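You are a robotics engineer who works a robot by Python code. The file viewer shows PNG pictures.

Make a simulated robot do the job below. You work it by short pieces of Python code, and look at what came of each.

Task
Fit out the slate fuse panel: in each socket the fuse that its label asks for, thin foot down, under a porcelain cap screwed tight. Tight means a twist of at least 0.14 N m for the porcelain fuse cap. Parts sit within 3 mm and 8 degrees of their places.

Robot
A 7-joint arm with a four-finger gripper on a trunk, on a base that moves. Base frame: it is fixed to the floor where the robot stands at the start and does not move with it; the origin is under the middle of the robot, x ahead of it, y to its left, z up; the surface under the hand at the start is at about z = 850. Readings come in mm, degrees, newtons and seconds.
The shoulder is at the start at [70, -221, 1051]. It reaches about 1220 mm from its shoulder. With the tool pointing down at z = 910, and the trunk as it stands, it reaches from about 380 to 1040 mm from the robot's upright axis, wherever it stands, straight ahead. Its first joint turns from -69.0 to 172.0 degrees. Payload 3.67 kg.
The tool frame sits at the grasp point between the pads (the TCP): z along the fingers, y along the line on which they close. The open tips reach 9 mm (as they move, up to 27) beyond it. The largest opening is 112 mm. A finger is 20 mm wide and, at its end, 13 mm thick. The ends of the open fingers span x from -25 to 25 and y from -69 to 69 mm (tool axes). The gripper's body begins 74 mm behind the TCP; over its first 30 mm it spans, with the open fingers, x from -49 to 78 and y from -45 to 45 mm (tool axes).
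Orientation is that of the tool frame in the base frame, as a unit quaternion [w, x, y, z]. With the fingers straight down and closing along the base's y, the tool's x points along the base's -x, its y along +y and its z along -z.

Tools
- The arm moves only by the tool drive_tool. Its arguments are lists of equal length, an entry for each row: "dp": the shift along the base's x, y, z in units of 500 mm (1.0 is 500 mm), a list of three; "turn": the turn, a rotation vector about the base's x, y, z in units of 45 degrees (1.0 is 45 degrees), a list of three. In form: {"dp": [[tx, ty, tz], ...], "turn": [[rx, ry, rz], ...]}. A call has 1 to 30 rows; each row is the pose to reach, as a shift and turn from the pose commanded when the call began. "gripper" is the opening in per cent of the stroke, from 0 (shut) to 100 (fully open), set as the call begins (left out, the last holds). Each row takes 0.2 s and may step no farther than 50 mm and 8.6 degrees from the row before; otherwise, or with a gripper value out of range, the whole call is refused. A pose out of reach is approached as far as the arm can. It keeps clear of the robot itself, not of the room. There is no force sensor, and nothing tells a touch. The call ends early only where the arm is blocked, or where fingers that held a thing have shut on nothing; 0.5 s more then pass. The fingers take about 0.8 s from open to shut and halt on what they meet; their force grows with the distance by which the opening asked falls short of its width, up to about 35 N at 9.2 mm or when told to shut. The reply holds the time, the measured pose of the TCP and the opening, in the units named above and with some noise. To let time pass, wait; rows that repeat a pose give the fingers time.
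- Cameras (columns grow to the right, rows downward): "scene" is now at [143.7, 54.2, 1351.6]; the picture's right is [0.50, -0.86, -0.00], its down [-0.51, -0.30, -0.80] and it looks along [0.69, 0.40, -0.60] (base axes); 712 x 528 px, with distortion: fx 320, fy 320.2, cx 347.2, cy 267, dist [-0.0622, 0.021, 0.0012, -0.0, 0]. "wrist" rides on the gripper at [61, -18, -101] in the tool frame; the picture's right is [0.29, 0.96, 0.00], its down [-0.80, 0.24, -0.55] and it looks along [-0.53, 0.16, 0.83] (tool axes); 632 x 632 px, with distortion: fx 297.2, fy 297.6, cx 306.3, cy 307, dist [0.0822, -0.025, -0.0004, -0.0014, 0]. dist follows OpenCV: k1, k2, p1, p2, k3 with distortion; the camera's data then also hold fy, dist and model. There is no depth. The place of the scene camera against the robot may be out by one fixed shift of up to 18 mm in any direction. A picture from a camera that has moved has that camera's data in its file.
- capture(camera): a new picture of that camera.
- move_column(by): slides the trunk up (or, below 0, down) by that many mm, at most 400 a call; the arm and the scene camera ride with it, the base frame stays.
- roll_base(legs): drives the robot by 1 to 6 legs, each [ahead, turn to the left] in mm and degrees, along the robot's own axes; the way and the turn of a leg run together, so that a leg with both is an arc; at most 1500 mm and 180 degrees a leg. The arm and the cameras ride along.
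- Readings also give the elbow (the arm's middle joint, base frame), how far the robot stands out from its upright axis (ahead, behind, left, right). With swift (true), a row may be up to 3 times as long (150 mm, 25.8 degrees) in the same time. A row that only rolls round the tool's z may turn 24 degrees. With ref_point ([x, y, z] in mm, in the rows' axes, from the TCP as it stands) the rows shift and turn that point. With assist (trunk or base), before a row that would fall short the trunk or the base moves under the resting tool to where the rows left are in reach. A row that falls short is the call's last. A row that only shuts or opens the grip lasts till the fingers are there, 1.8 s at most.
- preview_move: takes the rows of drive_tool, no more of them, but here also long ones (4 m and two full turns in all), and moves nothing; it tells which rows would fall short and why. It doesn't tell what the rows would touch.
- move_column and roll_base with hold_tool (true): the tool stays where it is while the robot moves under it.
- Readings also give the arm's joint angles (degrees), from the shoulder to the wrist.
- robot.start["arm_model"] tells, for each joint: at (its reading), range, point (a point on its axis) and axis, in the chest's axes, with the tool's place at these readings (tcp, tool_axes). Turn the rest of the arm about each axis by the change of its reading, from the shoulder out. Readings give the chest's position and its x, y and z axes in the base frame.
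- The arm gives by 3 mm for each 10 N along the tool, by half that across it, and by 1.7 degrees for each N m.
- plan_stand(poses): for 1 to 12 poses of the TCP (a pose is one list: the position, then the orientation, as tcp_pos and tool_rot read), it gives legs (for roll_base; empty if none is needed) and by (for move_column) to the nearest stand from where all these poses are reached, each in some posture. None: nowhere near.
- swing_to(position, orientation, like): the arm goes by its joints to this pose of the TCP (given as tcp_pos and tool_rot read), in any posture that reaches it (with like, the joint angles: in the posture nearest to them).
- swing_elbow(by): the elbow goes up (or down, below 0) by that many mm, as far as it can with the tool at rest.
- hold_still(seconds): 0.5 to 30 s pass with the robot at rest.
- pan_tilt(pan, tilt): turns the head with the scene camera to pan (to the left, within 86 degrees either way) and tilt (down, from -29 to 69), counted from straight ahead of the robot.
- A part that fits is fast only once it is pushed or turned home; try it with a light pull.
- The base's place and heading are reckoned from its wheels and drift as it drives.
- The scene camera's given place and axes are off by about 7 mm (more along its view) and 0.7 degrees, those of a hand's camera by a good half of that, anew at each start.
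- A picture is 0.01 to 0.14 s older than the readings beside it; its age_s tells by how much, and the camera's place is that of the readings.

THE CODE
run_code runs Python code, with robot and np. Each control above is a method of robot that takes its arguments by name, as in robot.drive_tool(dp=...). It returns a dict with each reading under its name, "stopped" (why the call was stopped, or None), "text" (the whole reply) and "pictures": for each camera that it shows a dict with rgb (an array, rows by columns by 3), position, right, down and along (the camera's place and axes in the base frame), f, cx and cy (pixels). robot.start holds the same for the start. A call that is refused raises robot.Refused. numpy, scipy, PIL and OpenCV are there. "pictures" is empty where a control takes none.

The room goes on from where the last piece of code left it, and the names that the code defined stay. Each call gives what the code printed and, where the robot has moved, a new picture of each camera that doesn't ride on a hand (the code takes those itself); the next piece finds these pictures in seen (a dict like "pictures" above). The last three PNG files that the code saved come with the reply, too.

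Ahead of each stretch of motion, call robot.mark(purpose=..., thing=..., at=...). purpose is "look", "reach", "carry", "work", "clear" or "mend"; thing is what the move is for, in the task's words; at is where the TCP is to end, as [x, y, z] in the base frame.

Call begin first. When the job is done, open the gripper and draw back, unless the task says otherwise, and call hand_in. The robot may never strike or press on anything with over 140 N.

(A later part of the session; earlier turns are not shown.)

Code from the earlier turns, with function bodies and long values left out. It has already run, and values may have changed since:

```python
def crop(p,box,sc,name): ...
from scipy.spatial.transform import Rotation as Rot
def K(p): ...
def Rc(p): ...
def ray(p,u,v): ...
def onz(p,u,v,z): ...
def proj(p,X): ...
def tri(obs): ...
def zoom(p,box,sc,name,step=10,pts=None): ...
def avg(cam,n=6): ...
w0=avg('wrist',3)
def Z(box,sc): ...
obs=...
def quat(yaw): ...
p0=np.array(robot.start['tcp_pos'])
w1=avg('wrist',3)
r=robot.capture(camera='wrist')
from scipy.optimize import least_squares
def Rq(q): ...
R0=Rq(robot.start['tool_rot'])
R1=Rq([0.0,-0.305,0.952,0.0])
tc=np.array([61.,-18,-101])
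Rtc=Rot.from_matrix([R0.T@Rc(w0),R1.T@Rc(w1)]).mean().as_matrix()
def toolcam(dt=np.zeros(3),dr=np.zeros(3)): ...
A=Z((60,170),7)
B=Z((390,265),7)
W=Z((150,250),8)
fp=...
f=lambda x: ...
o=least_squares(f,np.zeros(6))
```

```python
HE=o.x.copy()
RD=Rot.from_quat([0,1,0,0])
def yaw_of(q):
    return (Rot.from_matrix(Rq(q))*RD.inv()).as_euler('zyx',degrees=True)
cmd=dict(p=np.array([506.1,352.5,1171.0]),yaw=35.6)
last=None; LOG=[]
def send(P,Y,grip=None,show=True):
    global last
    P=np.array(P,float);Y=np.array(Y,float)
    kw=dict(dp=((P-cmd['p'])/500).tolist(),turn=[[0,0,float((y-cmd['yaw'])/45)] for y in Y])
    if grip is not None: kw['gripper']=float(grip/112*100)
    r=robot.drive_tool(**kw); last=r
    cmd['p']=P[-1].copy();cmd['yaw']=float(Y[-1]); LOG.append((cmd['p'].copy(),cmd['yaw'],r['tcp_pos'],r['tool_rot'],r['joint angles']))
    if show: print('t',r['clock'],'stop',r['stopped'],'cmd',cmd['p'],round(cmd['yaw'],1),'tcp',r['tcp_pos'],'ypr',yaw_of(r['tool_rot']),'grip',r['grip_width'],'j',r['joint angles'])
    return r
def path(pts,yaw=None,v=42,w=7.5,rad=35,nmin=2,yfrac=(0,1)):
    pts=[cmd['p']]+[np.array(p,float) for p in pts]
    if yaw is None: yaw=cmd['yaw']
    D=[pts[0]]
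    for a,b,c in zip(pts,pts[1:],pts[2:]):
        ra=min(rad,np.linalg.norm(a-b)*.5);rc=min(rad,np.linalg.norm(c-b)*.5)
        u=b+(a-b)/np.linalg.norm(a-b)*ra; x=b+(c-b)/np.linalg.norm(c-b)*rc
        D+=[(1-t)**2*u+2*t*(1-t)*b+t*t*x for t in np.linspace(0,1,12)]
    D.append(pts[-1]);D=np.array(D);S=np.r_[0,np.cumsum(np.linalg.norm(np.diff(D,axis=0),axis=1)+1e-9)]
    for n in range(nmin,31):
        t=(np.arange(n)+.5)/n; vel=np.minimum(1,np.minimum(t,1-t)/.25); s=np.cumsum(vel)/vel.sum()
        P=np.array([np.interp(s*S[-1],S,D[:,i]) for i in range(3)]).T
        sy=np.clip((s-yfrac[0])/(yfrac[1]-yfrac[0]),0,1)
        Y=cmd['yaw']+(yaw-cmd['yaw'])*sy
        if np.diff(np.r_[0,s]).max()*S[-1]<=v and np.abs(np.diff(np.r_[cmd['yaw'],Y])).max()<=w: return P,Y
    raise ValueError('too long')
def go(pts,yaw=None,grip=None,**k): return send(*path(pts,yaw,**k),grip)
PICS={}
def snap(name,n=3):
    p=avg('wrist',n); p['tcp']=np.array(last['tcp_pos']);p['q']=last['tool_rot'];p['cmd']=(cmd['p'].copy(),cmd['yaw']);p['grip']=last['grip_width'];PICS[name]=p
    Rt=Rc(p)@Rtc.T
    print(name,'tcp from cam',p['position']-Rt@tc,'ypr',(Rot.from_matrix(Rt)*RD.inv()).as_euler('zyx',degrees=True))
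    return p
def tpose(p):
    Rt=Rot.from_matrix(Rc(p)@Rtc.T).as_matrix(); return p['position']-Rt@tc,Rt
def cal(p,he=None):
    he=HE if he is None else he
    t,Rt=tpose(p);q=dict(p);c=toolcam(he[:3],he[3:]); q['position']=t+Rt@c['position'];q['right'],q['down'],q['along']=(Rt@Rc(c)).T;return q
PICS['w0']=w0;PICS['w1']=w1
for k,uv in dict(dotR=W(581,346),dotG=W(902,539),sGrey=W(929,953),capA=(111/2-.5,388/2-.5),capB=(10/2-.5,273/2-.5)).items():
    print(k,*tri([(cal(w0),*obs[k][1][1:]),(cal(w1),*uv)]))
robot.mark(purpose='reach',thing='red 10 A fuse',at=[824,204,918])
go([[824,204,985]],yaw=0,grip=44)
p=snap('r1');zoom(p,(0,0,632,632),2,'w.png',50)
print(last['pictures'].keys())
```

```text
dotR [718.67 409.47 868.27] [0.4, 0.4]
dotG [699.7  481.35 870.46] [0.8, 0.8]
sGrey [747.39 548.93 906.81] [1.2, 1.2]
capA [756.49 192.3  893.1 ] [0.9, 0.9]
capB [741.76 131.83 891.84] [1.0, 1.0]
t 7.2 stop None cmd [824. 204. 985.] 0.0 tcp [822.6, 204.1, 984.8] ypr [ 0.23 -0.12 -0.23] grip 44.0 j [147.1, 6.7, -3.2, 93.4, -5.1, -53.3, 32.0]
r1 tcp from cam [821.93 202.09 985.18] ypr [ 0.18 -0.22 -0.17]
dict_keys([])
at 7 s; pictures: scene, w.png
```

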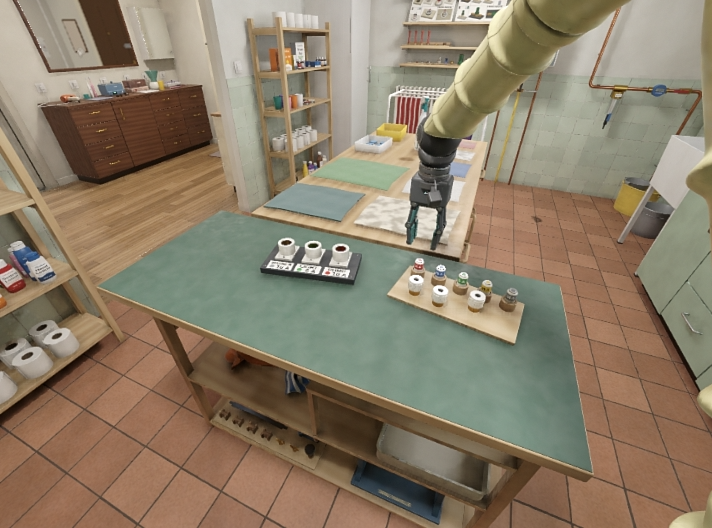

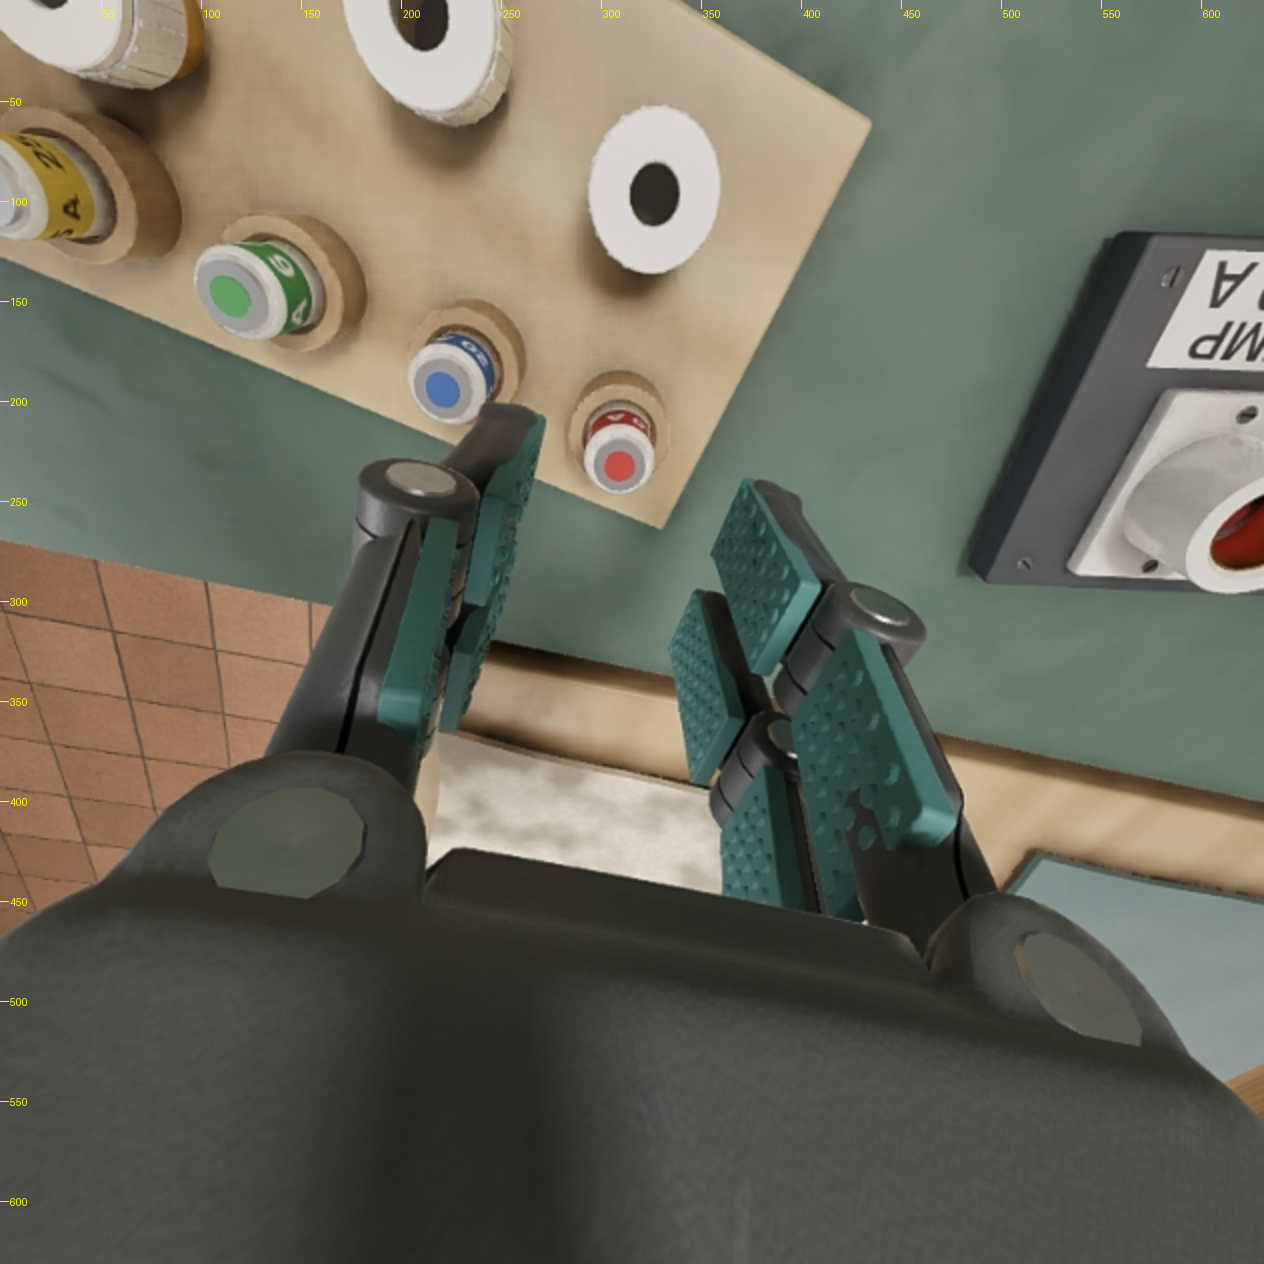

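```python
from scipy.ndimage import map_coordinates, gaussian_filter1d
def circ(p,C,r,band=1.5,arcs=None,sign=0,iters=3,fixr=False):
    """fit horizontal circle at height C[2]; returns centre, radius, rms, edge pixels"""
    C=np.array(C,float); img=p['rgb'].astype(float)
    ang=np.radians(np.arange(0,360,5.) if arcs is None else np.concatenate([np.arange(a,b,4.) for a,b in arcs]))
    for it in range(iters):
        E=[]
        rs=np.linspace(r-band,r+band,41)
        for a in ang:
            X=C+np.outer(rs,[np.cos(a),np.sin(a),0]);uv=proj(p,X)
            if uv.min()<1 or uv[:,0].max()>img.shape[1]-2 or uv[:,1].max()>img.shape[0]-2: continue
            v=np.array([map_coordinates(img[...,c],[uv[:,1],uv[:,0]],order=1) for c in range(3)])
            px=np.linalg.norm(uv[-1]-uv[0])/40
            d=gaussian_filter1d(v,max(1,.5/px),axis=1,order=1,mode='nearest')
            g=np.linalg.norm(d,axis=0) if sign==0 else sign*d.sum(0)
            i=g.argmax()
            if 0<i<40:E.append(X[i])
        E=np.array(E)
        o=least_squares(lambda x:np.linalg.norm(E[:,:2]-x[:2],axis=1)-(r if fixr else x[2]),[C[0],C[1],r],loss='cauchy',f_scale=.25)
        C[:2]=o.x[:2]
        if not fixr:r=o.x[2]
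    return C,round(r,2),round(float(np.median(abs(o.fun))),2),proj(p,E)
OBS={}
def addc(name,pic,uv,z,r,**k):
    p=cal(PICS[pic]);C0=onz(p,*uv,z) if len(uv)==2 else np.array(uv)
    C,rr,e,E=circ(p,C0,r,**k);OBS.setdefault(name,{})[pic]=proj(p,C)[0];print(name,pic,C,rr,e,len(E));return E
def T(name): return tri([(cal(PICS[k]),*uv) for k,uv in OBS[name].items()])
for k in ['red','blue','green','yellow']: addc(k,'w0',obs[k][1][1:],904,4.5,band=2.5)
for k in ['capA','capB','capC']: addc(k,'w0',obs[k][1][1:],893,6,band=2.5)
addc('capA','w1',(55,193.5),893,6,band=2.5)
for k,uv in dict(red=(309.5,232.5),blue=(221,194.5),green=(114.5,148)).items(): addc(k,'r1',uv,904,4.5)
addc('capA','r1',(327,96.5),893,6.5);addc('capB','r1',(210,4),893,6.5)
for k in OBS:
    if len(OBS[k])>1: print(k,*T(k))
p=cal(PICS['r1'])
print(circ(p,onz(p,327,96.5,893),17)[:3]); print(circ(p,onz(p,309.5,230,902),11)[:3])
zoom(p,(240,170,420,340),7,'w.png')
```

```text
red w0 [823.88 203.67 904.  ] 4.6 0.14 72
blue w0 [816.  149.2 904. ] 6.0 0.26 72
green w0 [811.04  92.41 904.  ] 4.73 0.25 72
yellow w0 [805.13  37.52 904.  ] 4.63 0.3 72
capA w0 [757.8 193.1 893. ] 5.99 0.13 72
capB w0 [742.52 131.75 893.  ] 6.08 0.13 72
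capC w0 [760.37  52.05 893.  ] 6.14 0.13 72
capA w1 [756.48 192.44 893.  ] 6.25 0.11 72
red r1 [821.41 203.2  904.  ] 4.79 0.07 72
blue r1 [815.24 147.8  904.  ] 4.85 0.07 72
green r1 [809.11  92.57 904.  ] 4.84 0.07 72
capA r1 [754.63 191.91 893.  ] 6.42 0.01 72
capB r1 [739.64 130.83 893.  ] 6.46 0.04 40
red [821.23 202.44 906.55] [0.8, 0.8]
blue [814.58 148.21 906.03] [0.0, 0.0]
green [809.66  92.41 904.69] [0.8, 0.8]
capA [755.52 192.16 894.89] [1.2, 0.8, 0.9]
capB [740.5  131.05 895.78] [0.8, 0.8]
(array([754.69, 191.79, 893.  ]), np.float64(16.86), 0.07)
(array([819.88, 202.64, 902.  ]), np.float64(10.9), 0.1)
at 7 s; pictures: w.png
```

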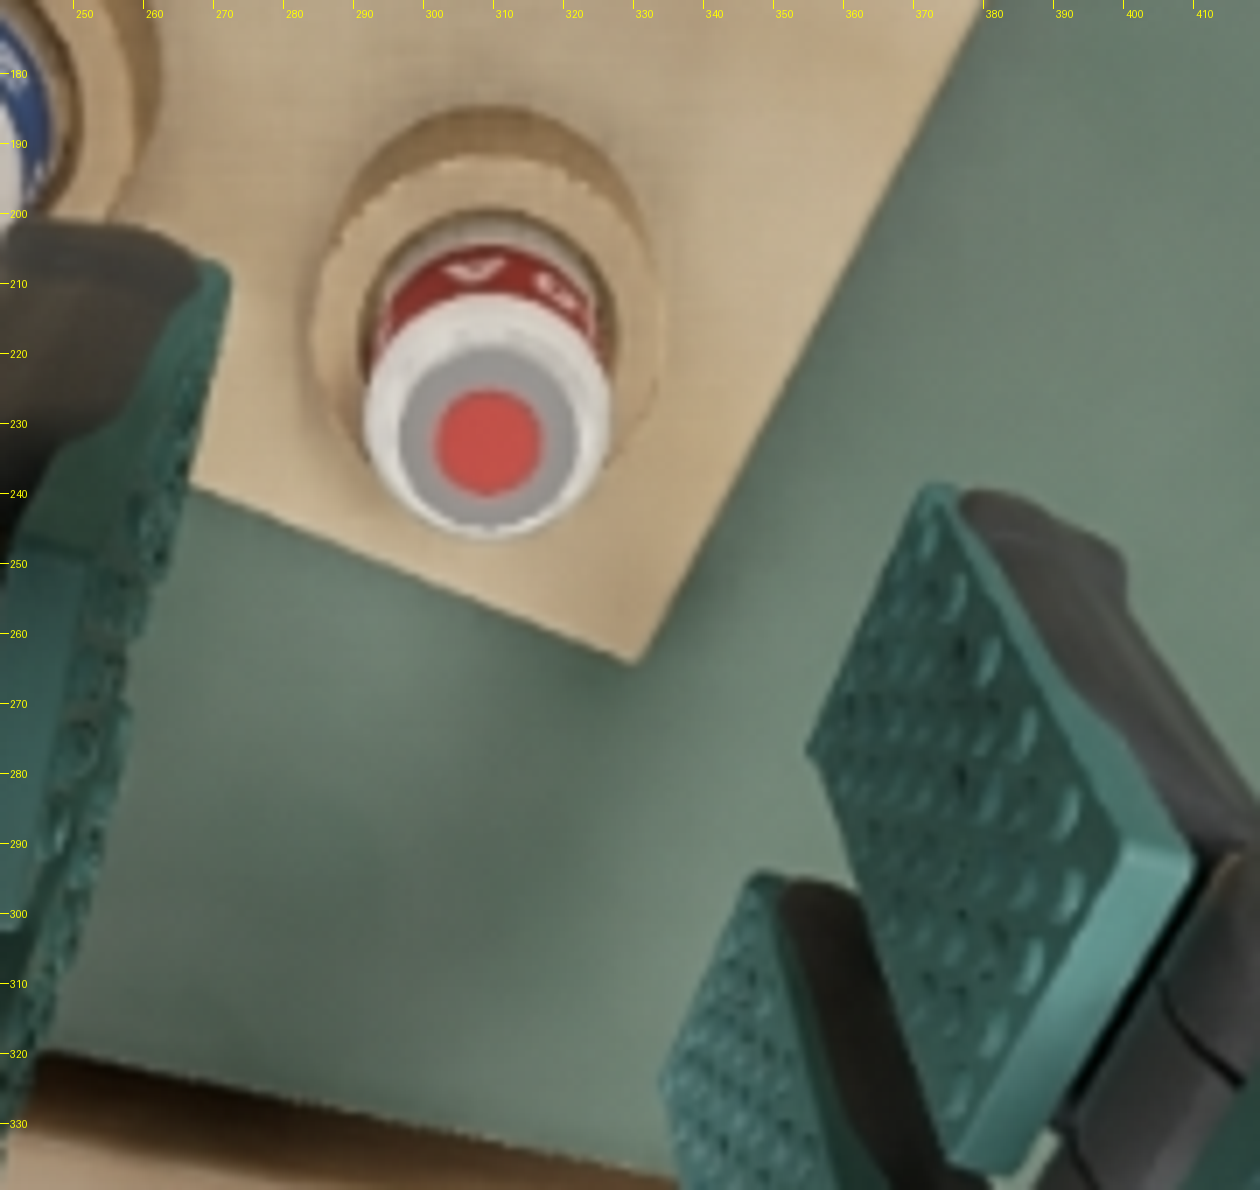

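```python
A=Z((240,170),7);tcam=toolcam(HE[:3],HE[3:])
def onx(p,u,v,x):
    o,d=ray(p,u,v);return o+d*(x-o[0])/d[0]
for x,uv in [(25,A(925,486)),(5,A(804,750)),(-5,A(752,873)),(-25,A(656,1080)),(25,A(231,272))]: print(onx(tcam,*uv,x),onz(tcam,*uv,26))
p=cal(PICS['r1'])
OBS['b1']={'w0':obs['b1'][1][1:],'r1':(872/2-.5,123/2-.5)};print(T('b1'))
print('holder top',circ(p,[820.5,202.5,876],18,arcs=[(90,270)])[:3],circ(p,[820.5,202.5,876],13,arcs=[(100,260)],band=1)[:3],'bottom',circ(p,[820.5,202.5,856],18,arcs=[(120,260)])[:3])
p=cal(w1)
for k,uv in dict(sRed=W(272,604),sGreen=W(621,787),sGrey=W(929,953)).items():
    addc(k,'w1',uv,907,14,band=2.5); print(circ(p,onz(p,*uv,907),23,band=2.5)[:3])
for k,uvs in dict(sRed=[W(250,582),W(290,603),W(330,607)],sGreen=[W(600,765),W(635,781),W(670,780)]).items():
    C=onz(p,*OBS[k]['w1'],907)
    for uv in uvs:
        zs=np.arange(860,900,.5);d=[np.linalg.norm(onz(p,*uv,z)[:2]-C[:2]) for z in zs]; print(k,zs[np.argmin(abs(np.array(d)-14))])
print(onz(p,*W(387,432),875),onz(p,*W(721,621),875),onz(p,*W(1018,791),875))
OBS['scR']={'w1':W(387,432),'r1':(1247/2-.5,414/2-.5)};print(T('scR'))
```

```text
[25.   21.99 25.5 ] [24.85 22.15 26.  ]
[ 5.   22.22 26.89] [ 5.4  21.93 26.  ]
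[-5.   22.26 26.5 ] [-4.73 22.09 26.  ]
[-25.    22.28  27.6 ] [-23.9   21.76  26.  ]
[ 25.   -22.53  26.1 ] [ 25.03 -22.53  26.  ]
(array([721.14, 247.51, 857.7 ]), [0.5, 0.5])
holder top (array([821.4 , 203.31, 876.  ]), np.float64(17.79), 0.12) (array([821.31, 203.26, 876.  ]), np.float64(13.01), 0.04) bottom (array([820.85, 203.24, 856.  ]), np.float64(17.54), 0.05)
sRed w1 [781.51 403.63 907.  ] 13.68 0.13 72
(array([783.16, 404.22, 907.  ]), np.float64(22.12), 0.18)
sGreen w1 [763.76 475.93 907.  ] 13.77 0.13 72
(array([765.19, 476.97, 907.  ]), np.float64(22.14), 0.19)
sGrey w1 [746.06 548.53 907.  ] 13.75 0.13 72
(array([747.42, 550.03, 907.  ]), np.float64(22.18), 0.15)
sRed 889.5
sRed 889.0
sRed 889.0
sGreen 888.0
sGreen 889.0
sGreen 889.0
[758.29 398.32 875.  ] [740.1  471.56 875.  ] [721.96 545.04 875.  ]
(array([756.17, 397.5 , 877.52]), [0.2, 0.2])
at 7 s; pictures: none, as the robot has not moved
```

```python
robot.mark(purpose='reach',thing='red 10 A fuse',at=[822,205,919])
go([[822.6,204.8,919]],v=25)
p=snap('r2');addc('red','r2',[820.7,202.9,906],906,4.7,band=2.5);print(T('red'))
t,Rt=tpose(p);X=T('red')[0];d=Rt.T@(onz(cal(p),*OBS['red']['r2'],X[2])-t);print(d)
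zoom(p,(0,0,632,632),2,'a.png',50)
if np.linalg.norm(d[:2])<1.8:
    send([cmd['p']],[cmd['yaw']],grip=14)
    p=snap('r3');zoom(p,(0,0,632,632),2,'w.png',50)
```

```text
t 8.5 stop None cmd [822.6 204.8 919. ] 0.0 tcp [821.4, 205.1, 920.2] ypr [ 0.23 -0.12 -0.23] grip 44.0 j [142.9, 6.7, -3.3, 95.4, -4.9, -47.2, 32.0]
r2 tcp from cam [820.62 202.45 919.38] ypr [ 0.14 -0.04 -0.17]
red r2 [820.51 202.2  906.  ] 4.77 0.01 72
(array([820.94, 202.33, 906.45]), [1.0, 0.7, 0.6])
[ 0.37 -0.29 12.94]
t 9.2 stop None cmd [822.6 204.8 919. ] 0.0 tcp [821.7, 205.0, 919.9] ypr [ 0.23 -0.12 -0.23] grip 19.8 j [142.9, 6.8, -3.3, 95.4, -4.9, -47.2, 32.0]
r3 tcp from cam [820.87 202.28 919.07] ypr [ 0.14 -0.01 -0.15]
at 9 s; pictures: scene, a.png, w.png
```

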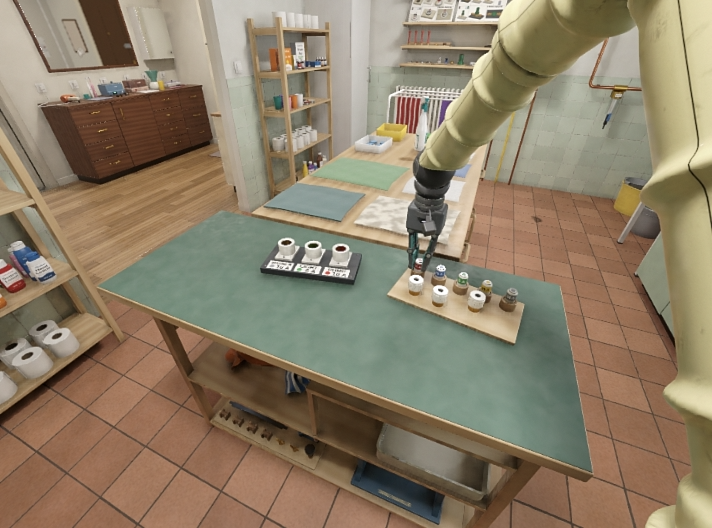

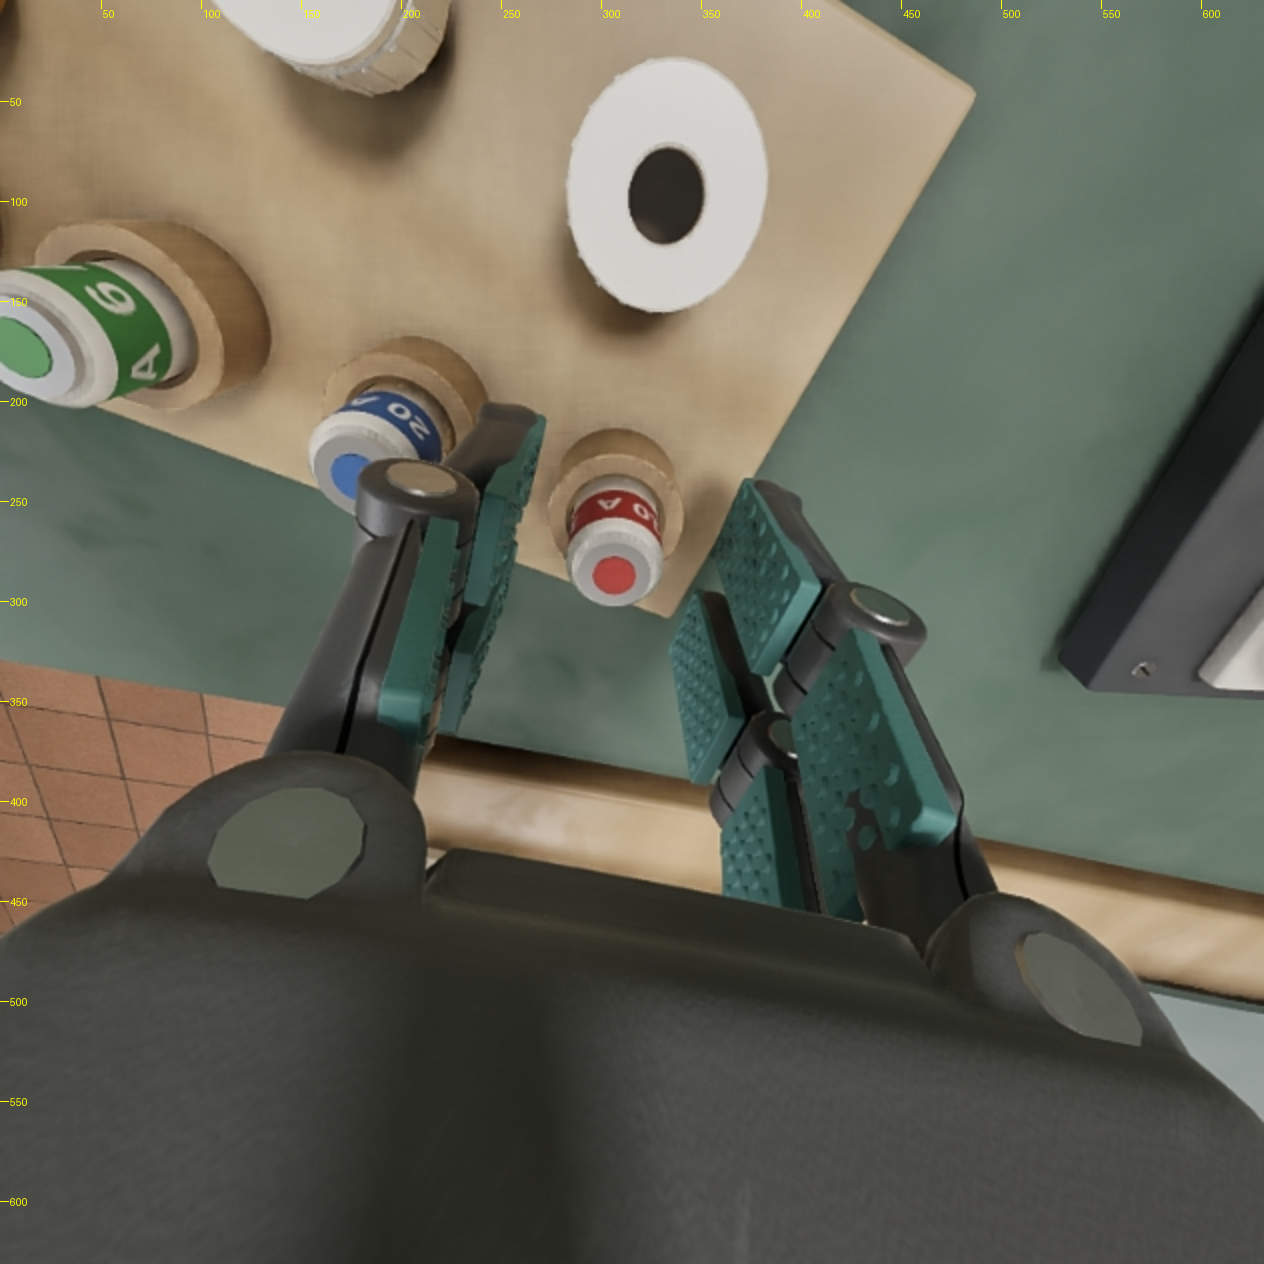

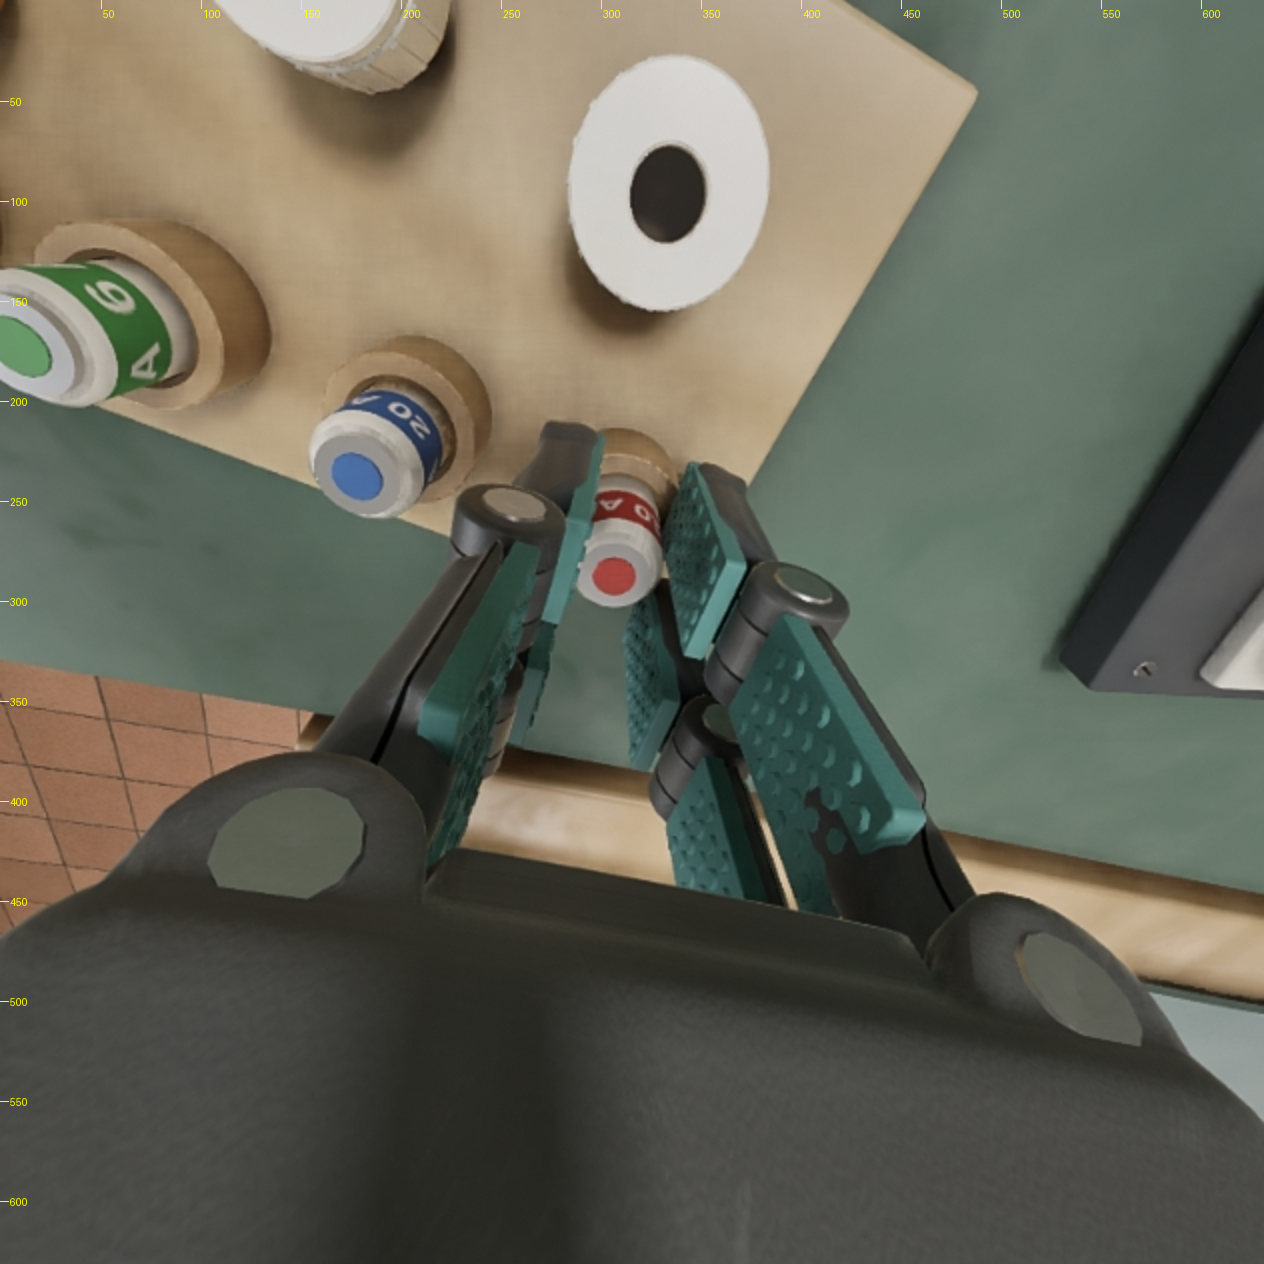

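```python
for k,X,r in [('capA',[755,192,895],6.4),('blue',[815,148,906],4.8),('green',[809,92.5,906],4.8)]: addc(k,'r3',X,X[2],r,band=2)
robot.mark(purpose='carry',thing='red 10 A fuse',at=[783,406,940])
go([[822.6,204.8,1000],[783.2,405.8,1000]],yaw=10,rad=45)
p=snap('r4');zoom(p,(0,0,632,632),2,'w.png',50)
s=avg('scene',3);zoom(s,(290,190,400,280),9,'a.png')
```

```text
capA r3 [754.55 191.18 895.  ] 6.35 0.0 72
blue r3 [814.28 147.69 906.  ] 4.79 0.01 72
green r3 [808.16  93.36 906.  ] 4.8 0.01 44
t 11.6 stop None cmd [ 783.2  405.8 1000. ] 10.0 tcp [780.9, 406.6, 1001.3] ypr [ 9.98 -0.01 -0.11] grip 19.8 j [139.2, -3.5, 6.7, 77.6, -2.2, -61.6, 34.0]
r4 tcp from cam [ 780.33  404.62 1001.12] ypr [10.07 -0.12 -0.21]
at 12 s; pictures: scene, w.png, a.png
```

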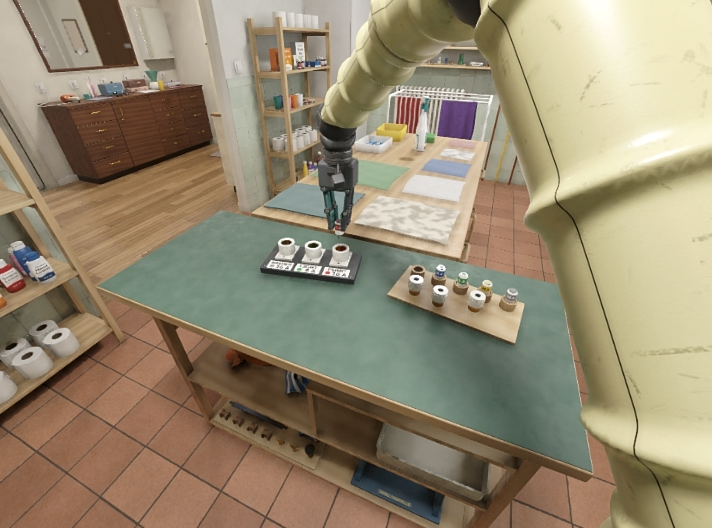

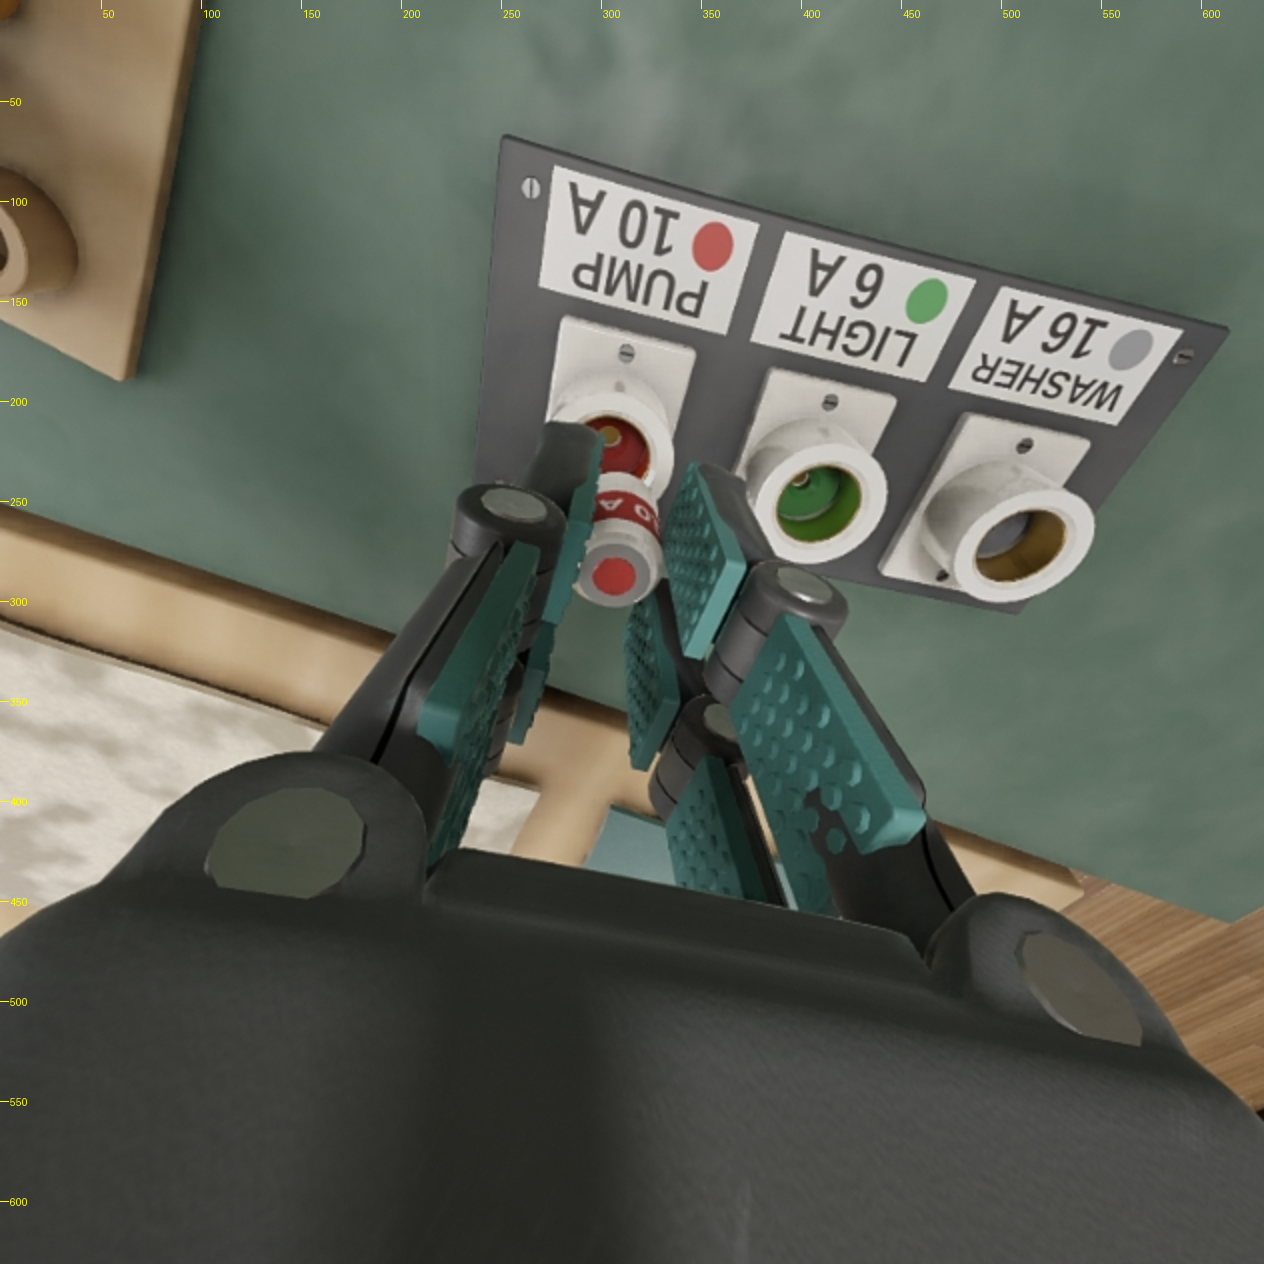

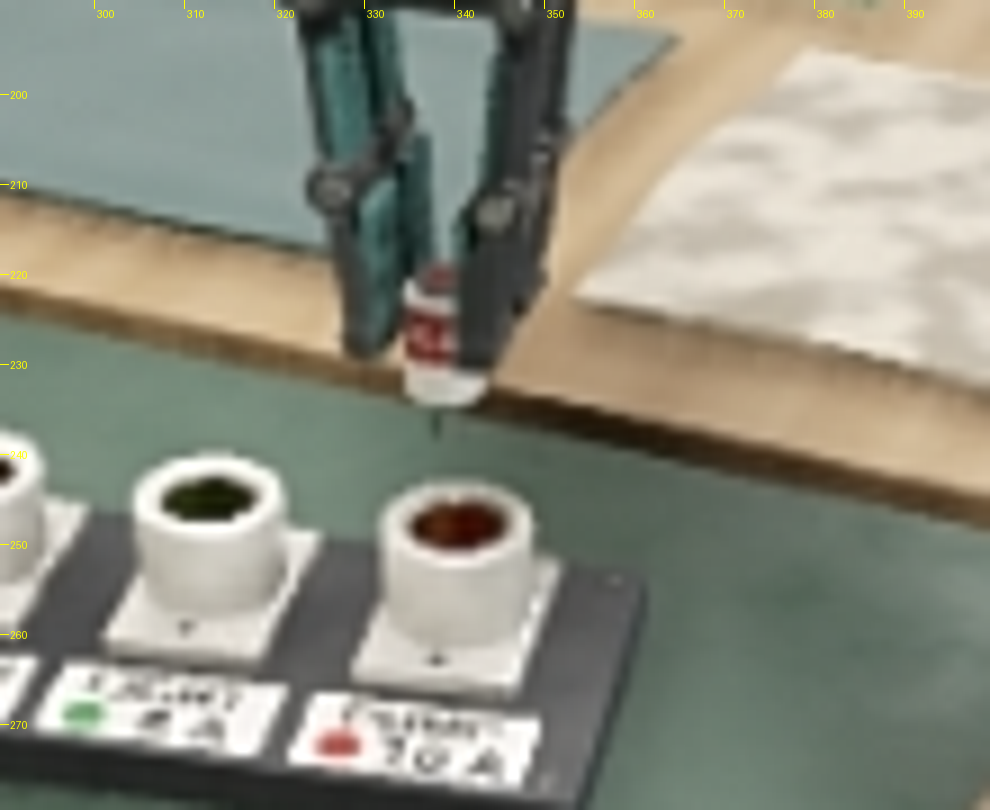

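```python
p=cal(PICS['r4'])
E=[]
E.append(addc('sGreen','r4',(409,251.5),907,14.3,sign=1));E.append(addc('sGrey','r4',(509.5,272),907,14.3,sign=1))
E.append(addc('sRed','r4',[781,403.6,907],907,14.3,sign=1,arcs=[(70,195)]))
for k,uv,uv1 in [('dotR',(356,123),W(581,346)),('dotG',(463,150),W(902,539)),('dotY',(565,174),W(1191,714))]:
    addc(k,'r4',uv,869,6.5,band=2);addc(k,'w1',uv1,869,6.5,band=2.5)
OBS['scR']['r4']=(313,176.5);OBS['scG']={'w1':W(721,621),'r4':(414.7,200.5)};OBS['scY']={'w1':W(1018,791),'r4':(511.7,222.2)}
for k in OBS:
    if len(OBS[k])>1: print(k,*T(k))
for k in ['sGreen','sGrey']: print(circ(p,onz(p,*OBS[k]['r4'],907),22,arcs=[(-30,140)])[:3])
zoom(p,(265,185,455,310),8,'w.png',pts=np.vstack(E))
```

```text
sGreen r4 [764.95 475.3  907.  ] 14.14 0.07 72
sGrey r4 [746.6  547.79 907.  ] 14.22 0.08 72
sRed r4 [781.74 403.85 907.  ] 12.49 0.1 32
dotR r4 [717.38 407.9  869.  ] 6.57 0.01 72
dotR w1 [717.67 409.23 869.  ] 6.27 0.13 72
dotG r4 [698.82 481.01 869.  ] 6.59 0.01 72
dotG w1 [699.51 481.85 869.  ] 6.27 0.16 72
dotY r4 [680.2  554.39 869.  ] 6.58 0.01 72
dotY w1 [681.73 555.21 869.  ] 6.36 0.12 72
red [820.94 202.33 906.45] [1.0, 0.7, 0.6]
blue [814.3  148.04 906.38] [0.0, 0.3, 0.3]
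green [809.29  92.36 904.79] [1.0, 0.6, 0.6]
capA [755.14 191.86 895.31] [1.3, 1.2, 0.5, 0.9]
capB [740.5  131.05 895.78] [0.8, 0.8]
b1 [721.14 247.51 857.7 ] [0.5, 0.5]
sRed [781.9  403.84 906.54] [0.1, 0.1]
sGreen [765.48 476.73 904.78] [0.3, 0.3]
sGrey [746.81 549.09 905.83] [0.2, 0.2]
scR [756.23 397.13 877.77] [0.5, 0.2, 0.5]
dotR [717.26 408.41 869.76] [0.6, 0.6]
dotG [698.89 481.02 869.91] [0.4, 0.4]
dotY [680.54 553.53 870.83] [0.4, 0.4]
scG [737.89 469.74 878.04] [0.4, 0.4]
scY [719.62 542.51 878.26] [0.4, 0.4]
(array([765.37, 476.5 , 907.  ]), np.float64(21.87), 0.09)
(array([746.88, 549.54, 907.  ]), np.float64(22.08), 0.07)
at 12 s; pictures: w.png
```

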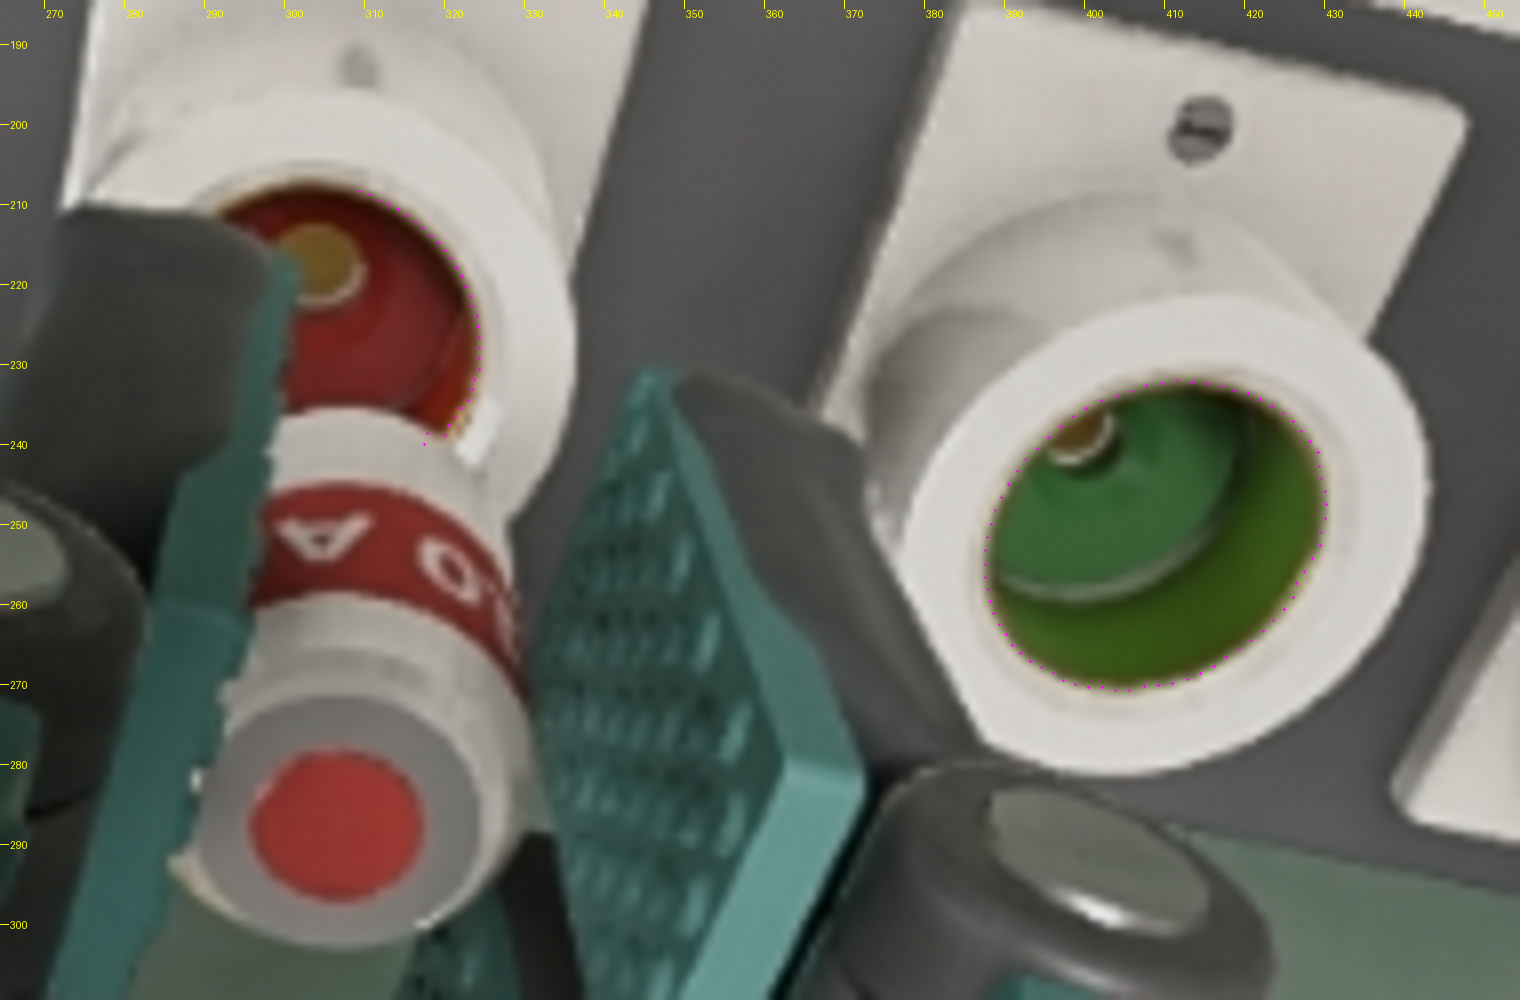

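```python
addc('sRed','r4',[783.8,404,905],905,14.3,sign=1,arcs=[(90,215)],fixr=True,band=1.2);print(T('sRed'))
print(circ(p,[783.8,404,907],21.9,arcs=[(60,110),(150,230)],fixr=True,band=1)[:3])
A=Z((265,185),8)
for z in [870,874,878,882]: print(z,onz(p,*A(315,260),z))
t,Rt=tpose(p0_:=PICS['r4'])
def intool(pic,z,r,**k):
    q=toolcam(HE[:3],HE[3:]);q['rgb']=PICS[pic]['rgb'];return circ(q,[0,0,z],r,**k)[:3]
print(intool('r4',12.8,4.8),intool('r3',12.8,4.8),intool('r2',12.8,4.8))
for pic in ['r2','r4']:
    for z in [25,39,48]: print(pic,intool(pic,z,11,arcs=[(-30,50)],band=2,fixr=True))
```

```text
sRed r4 [783.95 403.19 905.  ] 14.3 0.07 32
(array([784.07, 403.87, 904.2 ]), [0.6, 0.6])
(array([784.12, 403.41, 907.  ]), 21.9, 0.17)
870 [786.13 404.43 870.  ]
874 [785.02 403.92 874.  ]
878 [783.91 403.41 878.  ]
882 [782.79 402.91 882.  ]
(array([ 0.21, -0.19, 12.8 ]), np.float64(4.71), 0.08) (array([ 0.24, -0.23, 12.8 ]), np.float64(4.73), 0.07) (array([ 0.46, -0.3 , 12.8 ]), np.float64(4.74), 0.07)
r2 (array([-2.15,  0.81, 25.  ]), 11, 0.04)
r2 (array([-1.28,  0.49, 39.  ]), 11, 0.01)
r2 (array([-0.16,  1.29, 48.  ]), 11, 0.08)
r4 (array([-2.33,  0.87, 25.  ]), 11, 0.06)
r4 (array([-1.35,  0.75, 39.  ]), 11, 0.05)
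r4 (array([ 0.01,  0.29, 48.  ]), 11, 0.1)
at 12 s; pictures: none, as the robot has not moved
```

```python
robot.mark(purpose='carry',thing='red 10 A fuse',at=[785,405,941])
go([[786.6,405.0,980],[786.6,405.0,940.5]],v=16,rad=8)
p=snap('r5');print(intool('r5',12.8,4.8));zoom(p,(200,150,520,400),4,'w.png',50)
print(circ(cal(p),[783.8,404,907],21.9,arcs=[(170,215)],fixr=True,band=2)[:3])
```

```text
t 13.0 stop None cmd [786.6 405.  940.5] 10.0 tcp [786.2, 404.1, 941.6] ypr [ 9.98  0.1  -0.12] grip 19.8 j [135.8, -3.6, 6.2, 79.1, -2.2, -56.8, 33.7]
r5 tcp from cam [786.07 404.18 941.46] ypr [10.01  0.04 -0.2 ]
(array([ 0.08, -0.2 , 12.8 ]), np.float64(4.73), 0.07)
(array([785.01, 403.75, 907.  ]), 21.9, 0.13)
at 13 s; pictures: scene, w.png
```

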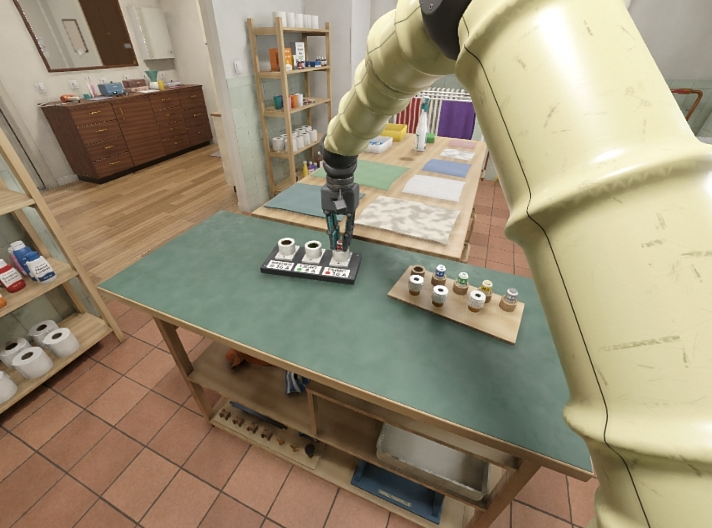

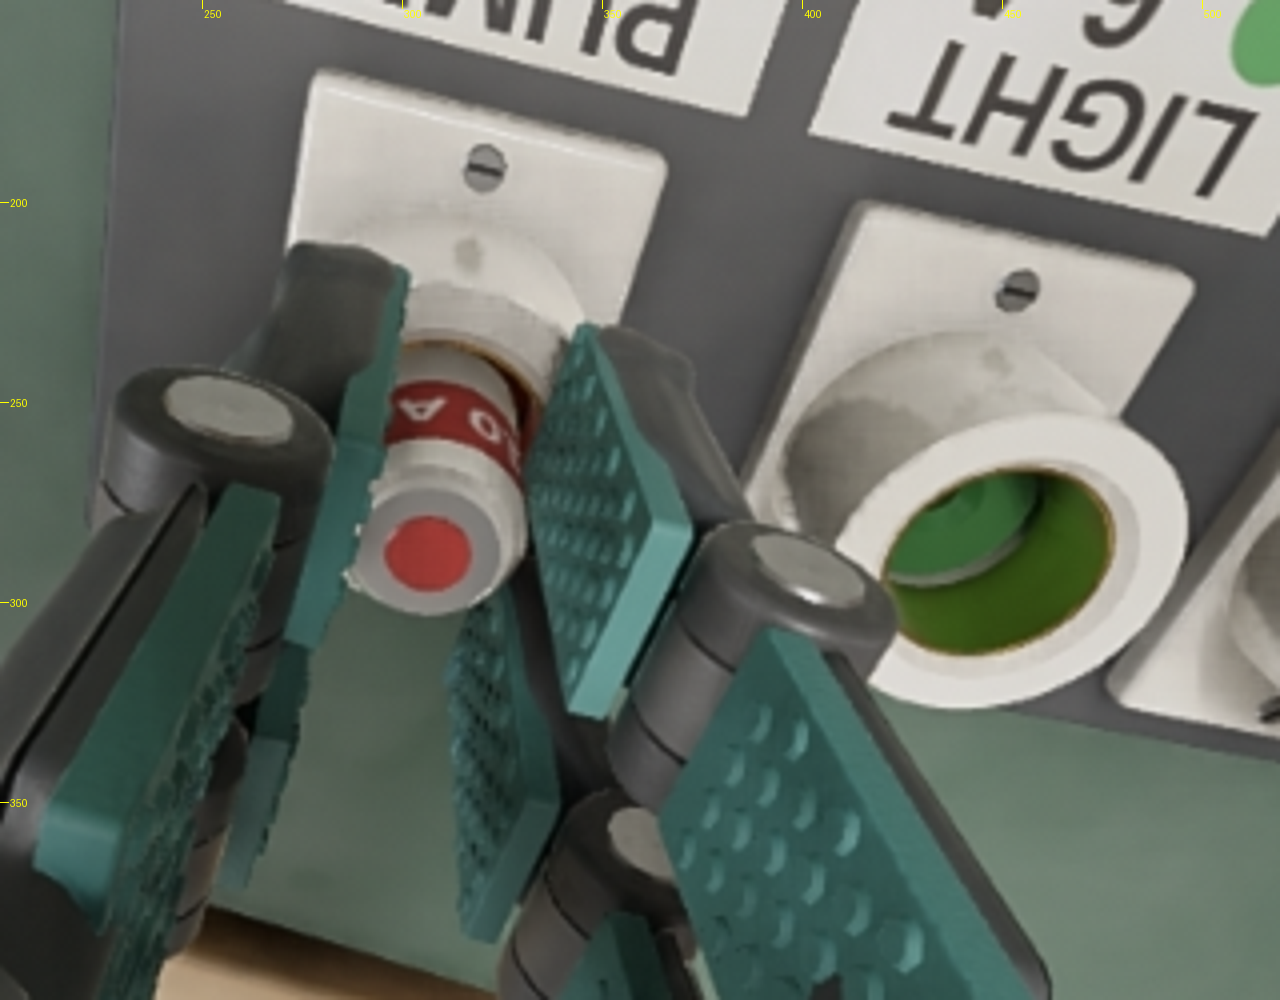

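```python
addc('sGreen','r5',[765.5,476.7,905],905,14.3,sign=1,band=2)
for k in ['dotR','dotG']: addc(k,'r5',list(T(k)[0][:2])+[870],870,6.5,band=2.5)
for k in ['scR','scG']:
    for pic in ['r4','r5']: addc(k,pic,list(T(k)[0][:2])+[878],878,3,band=1.8)
for k in ['dotR','dotG','sGreen','scR','scG']: print(k,T(k),onz(cal(PICS['r4']),*OBS[k]['r4'],{'d':870,'s':905}[k[0]] if k[:2]!='sc' else 878))
```

```text
sGreen r5 [766.28 477.15 905.  ] 14.35 0.09 72
dotR r5 [718.42 408.65 870.  ] 6.56 0.0 72
dotG r5 [700.05 481.32 870.  ] 6.55 0.0 72
scR r4 [756.44 396.49 878.  ] 2.98 0.1 72
scR r5 [756.82 397.38 878.  ] 2.53 0.14 72
scG r4 [738.08 469.33 878.  ] 2.87 0.09 72
scG r5 [739.15 470.06 878.  ] 2.87 0.01 72
dotR (array([717.81, 408.69, 868.84]), [0.9, 0.6, 0.6]) [717.4  407.76 870.  ]
dotG (array([699.37, 481.51, 869.18]), [0.8, 0.2, 0.6]) [698.91 480.56 870.  ]
sGreen (array([765.85, 476.98, 904.65]), [0.2, 0.5, 0.6]) [765.39 476.33 905.  ]
scR (array([756.41, 397.16, 877.73]), [0.5, 0.4, 0.6, 0.5]) [756.44 396.49 878.  ]
scG (array([738.66, 470.32, 877.07]), [0.3, 0.7, 0.6]) [738.08 469.33 878.  ]
at 13 s; pictures: none, as the robot has not moved
```

```python
send([[785.6,405.0,938.5]],[10]);p=snap('r6',1);print(intool('r6',12.8,4.8))
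robot.mark(purpose='clear',thing='red 10 A fuse',at=[785,405,938])
send([cmd['p']],[10],grip=44);p=snap('r7',2);print(intool('r7',12.8,4.8,band=3));zoom(p,(200,150,520,400),4,'a.png',50)
robot.mark(purpose='reach',thing='green 6 A fuse',at=[810,94,919])
go([[785.6,405,985],[810.2,94.6,975],[810.2,94.6,919]],yaw=0,rad=28)
p=snap('g1');addc('green','g1',[809,92.5,906.3],906.3,4.7,band=3);print(intool('g1',tpose(p)[0][2]-906.3,4.8,band=3));zoom(p,(0,0,632,632),2,'w.png',50)
```

```text
t 13.6 stop None cmd [785.6 405.  938.5] 10.0 tcp [785.9, 405.9, 940.3] ypr [ 9.98 -0.12 -0.1 ] grip 19.8 j [135.8, -3.7, 6.1, 79.3, -2.2, -56.5, 33.8]
r6 tcp from cam [784.26 403.65 940.78] ypr [ 9.99 -0.18 -0.2 ]
(array([ 0.09, -0.19, 12.8 ]), np.float64(4.73), 0.07)
t 14.4 stop None cmd [785.6 405.  938.5] 10.0 tcp [786.2, 405.9, 940.0] ypr [ 9.98 -0.01 -0.11] grip 43.6 j [135.8, -3.7, 6.1, 79.3, -2.2, -56.5, 33.8]
r7 tcp from cam [784.5  403.59 940.45] ypr [10.   -0.15 -0.19]
(array([ 0.95,  0.14, 12.8 ]), np.float64(4.72), 0.0)
t 17.5 stop None cmd [810.2  94.6 919. ] 0.0 tcp [808.7, 95.7, 918.2] ypr [ 0.  0. -0.] grip 43.6 j [149.0, 12.6, -8.9, 104.3, -8.7, -43.4, 27.8]
g1 tcp from cam [807.54  93.74 919.12] ypr [-0.06 -0.01  0.01]
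green g1 [807.67  93.81 906.3 ] 4.83 0.01 72
(array([-0.13,  0.05, 12.81]), np.float64(4.83), 0.01)
at 17 s; pictures: scene, a.png, w.png
```

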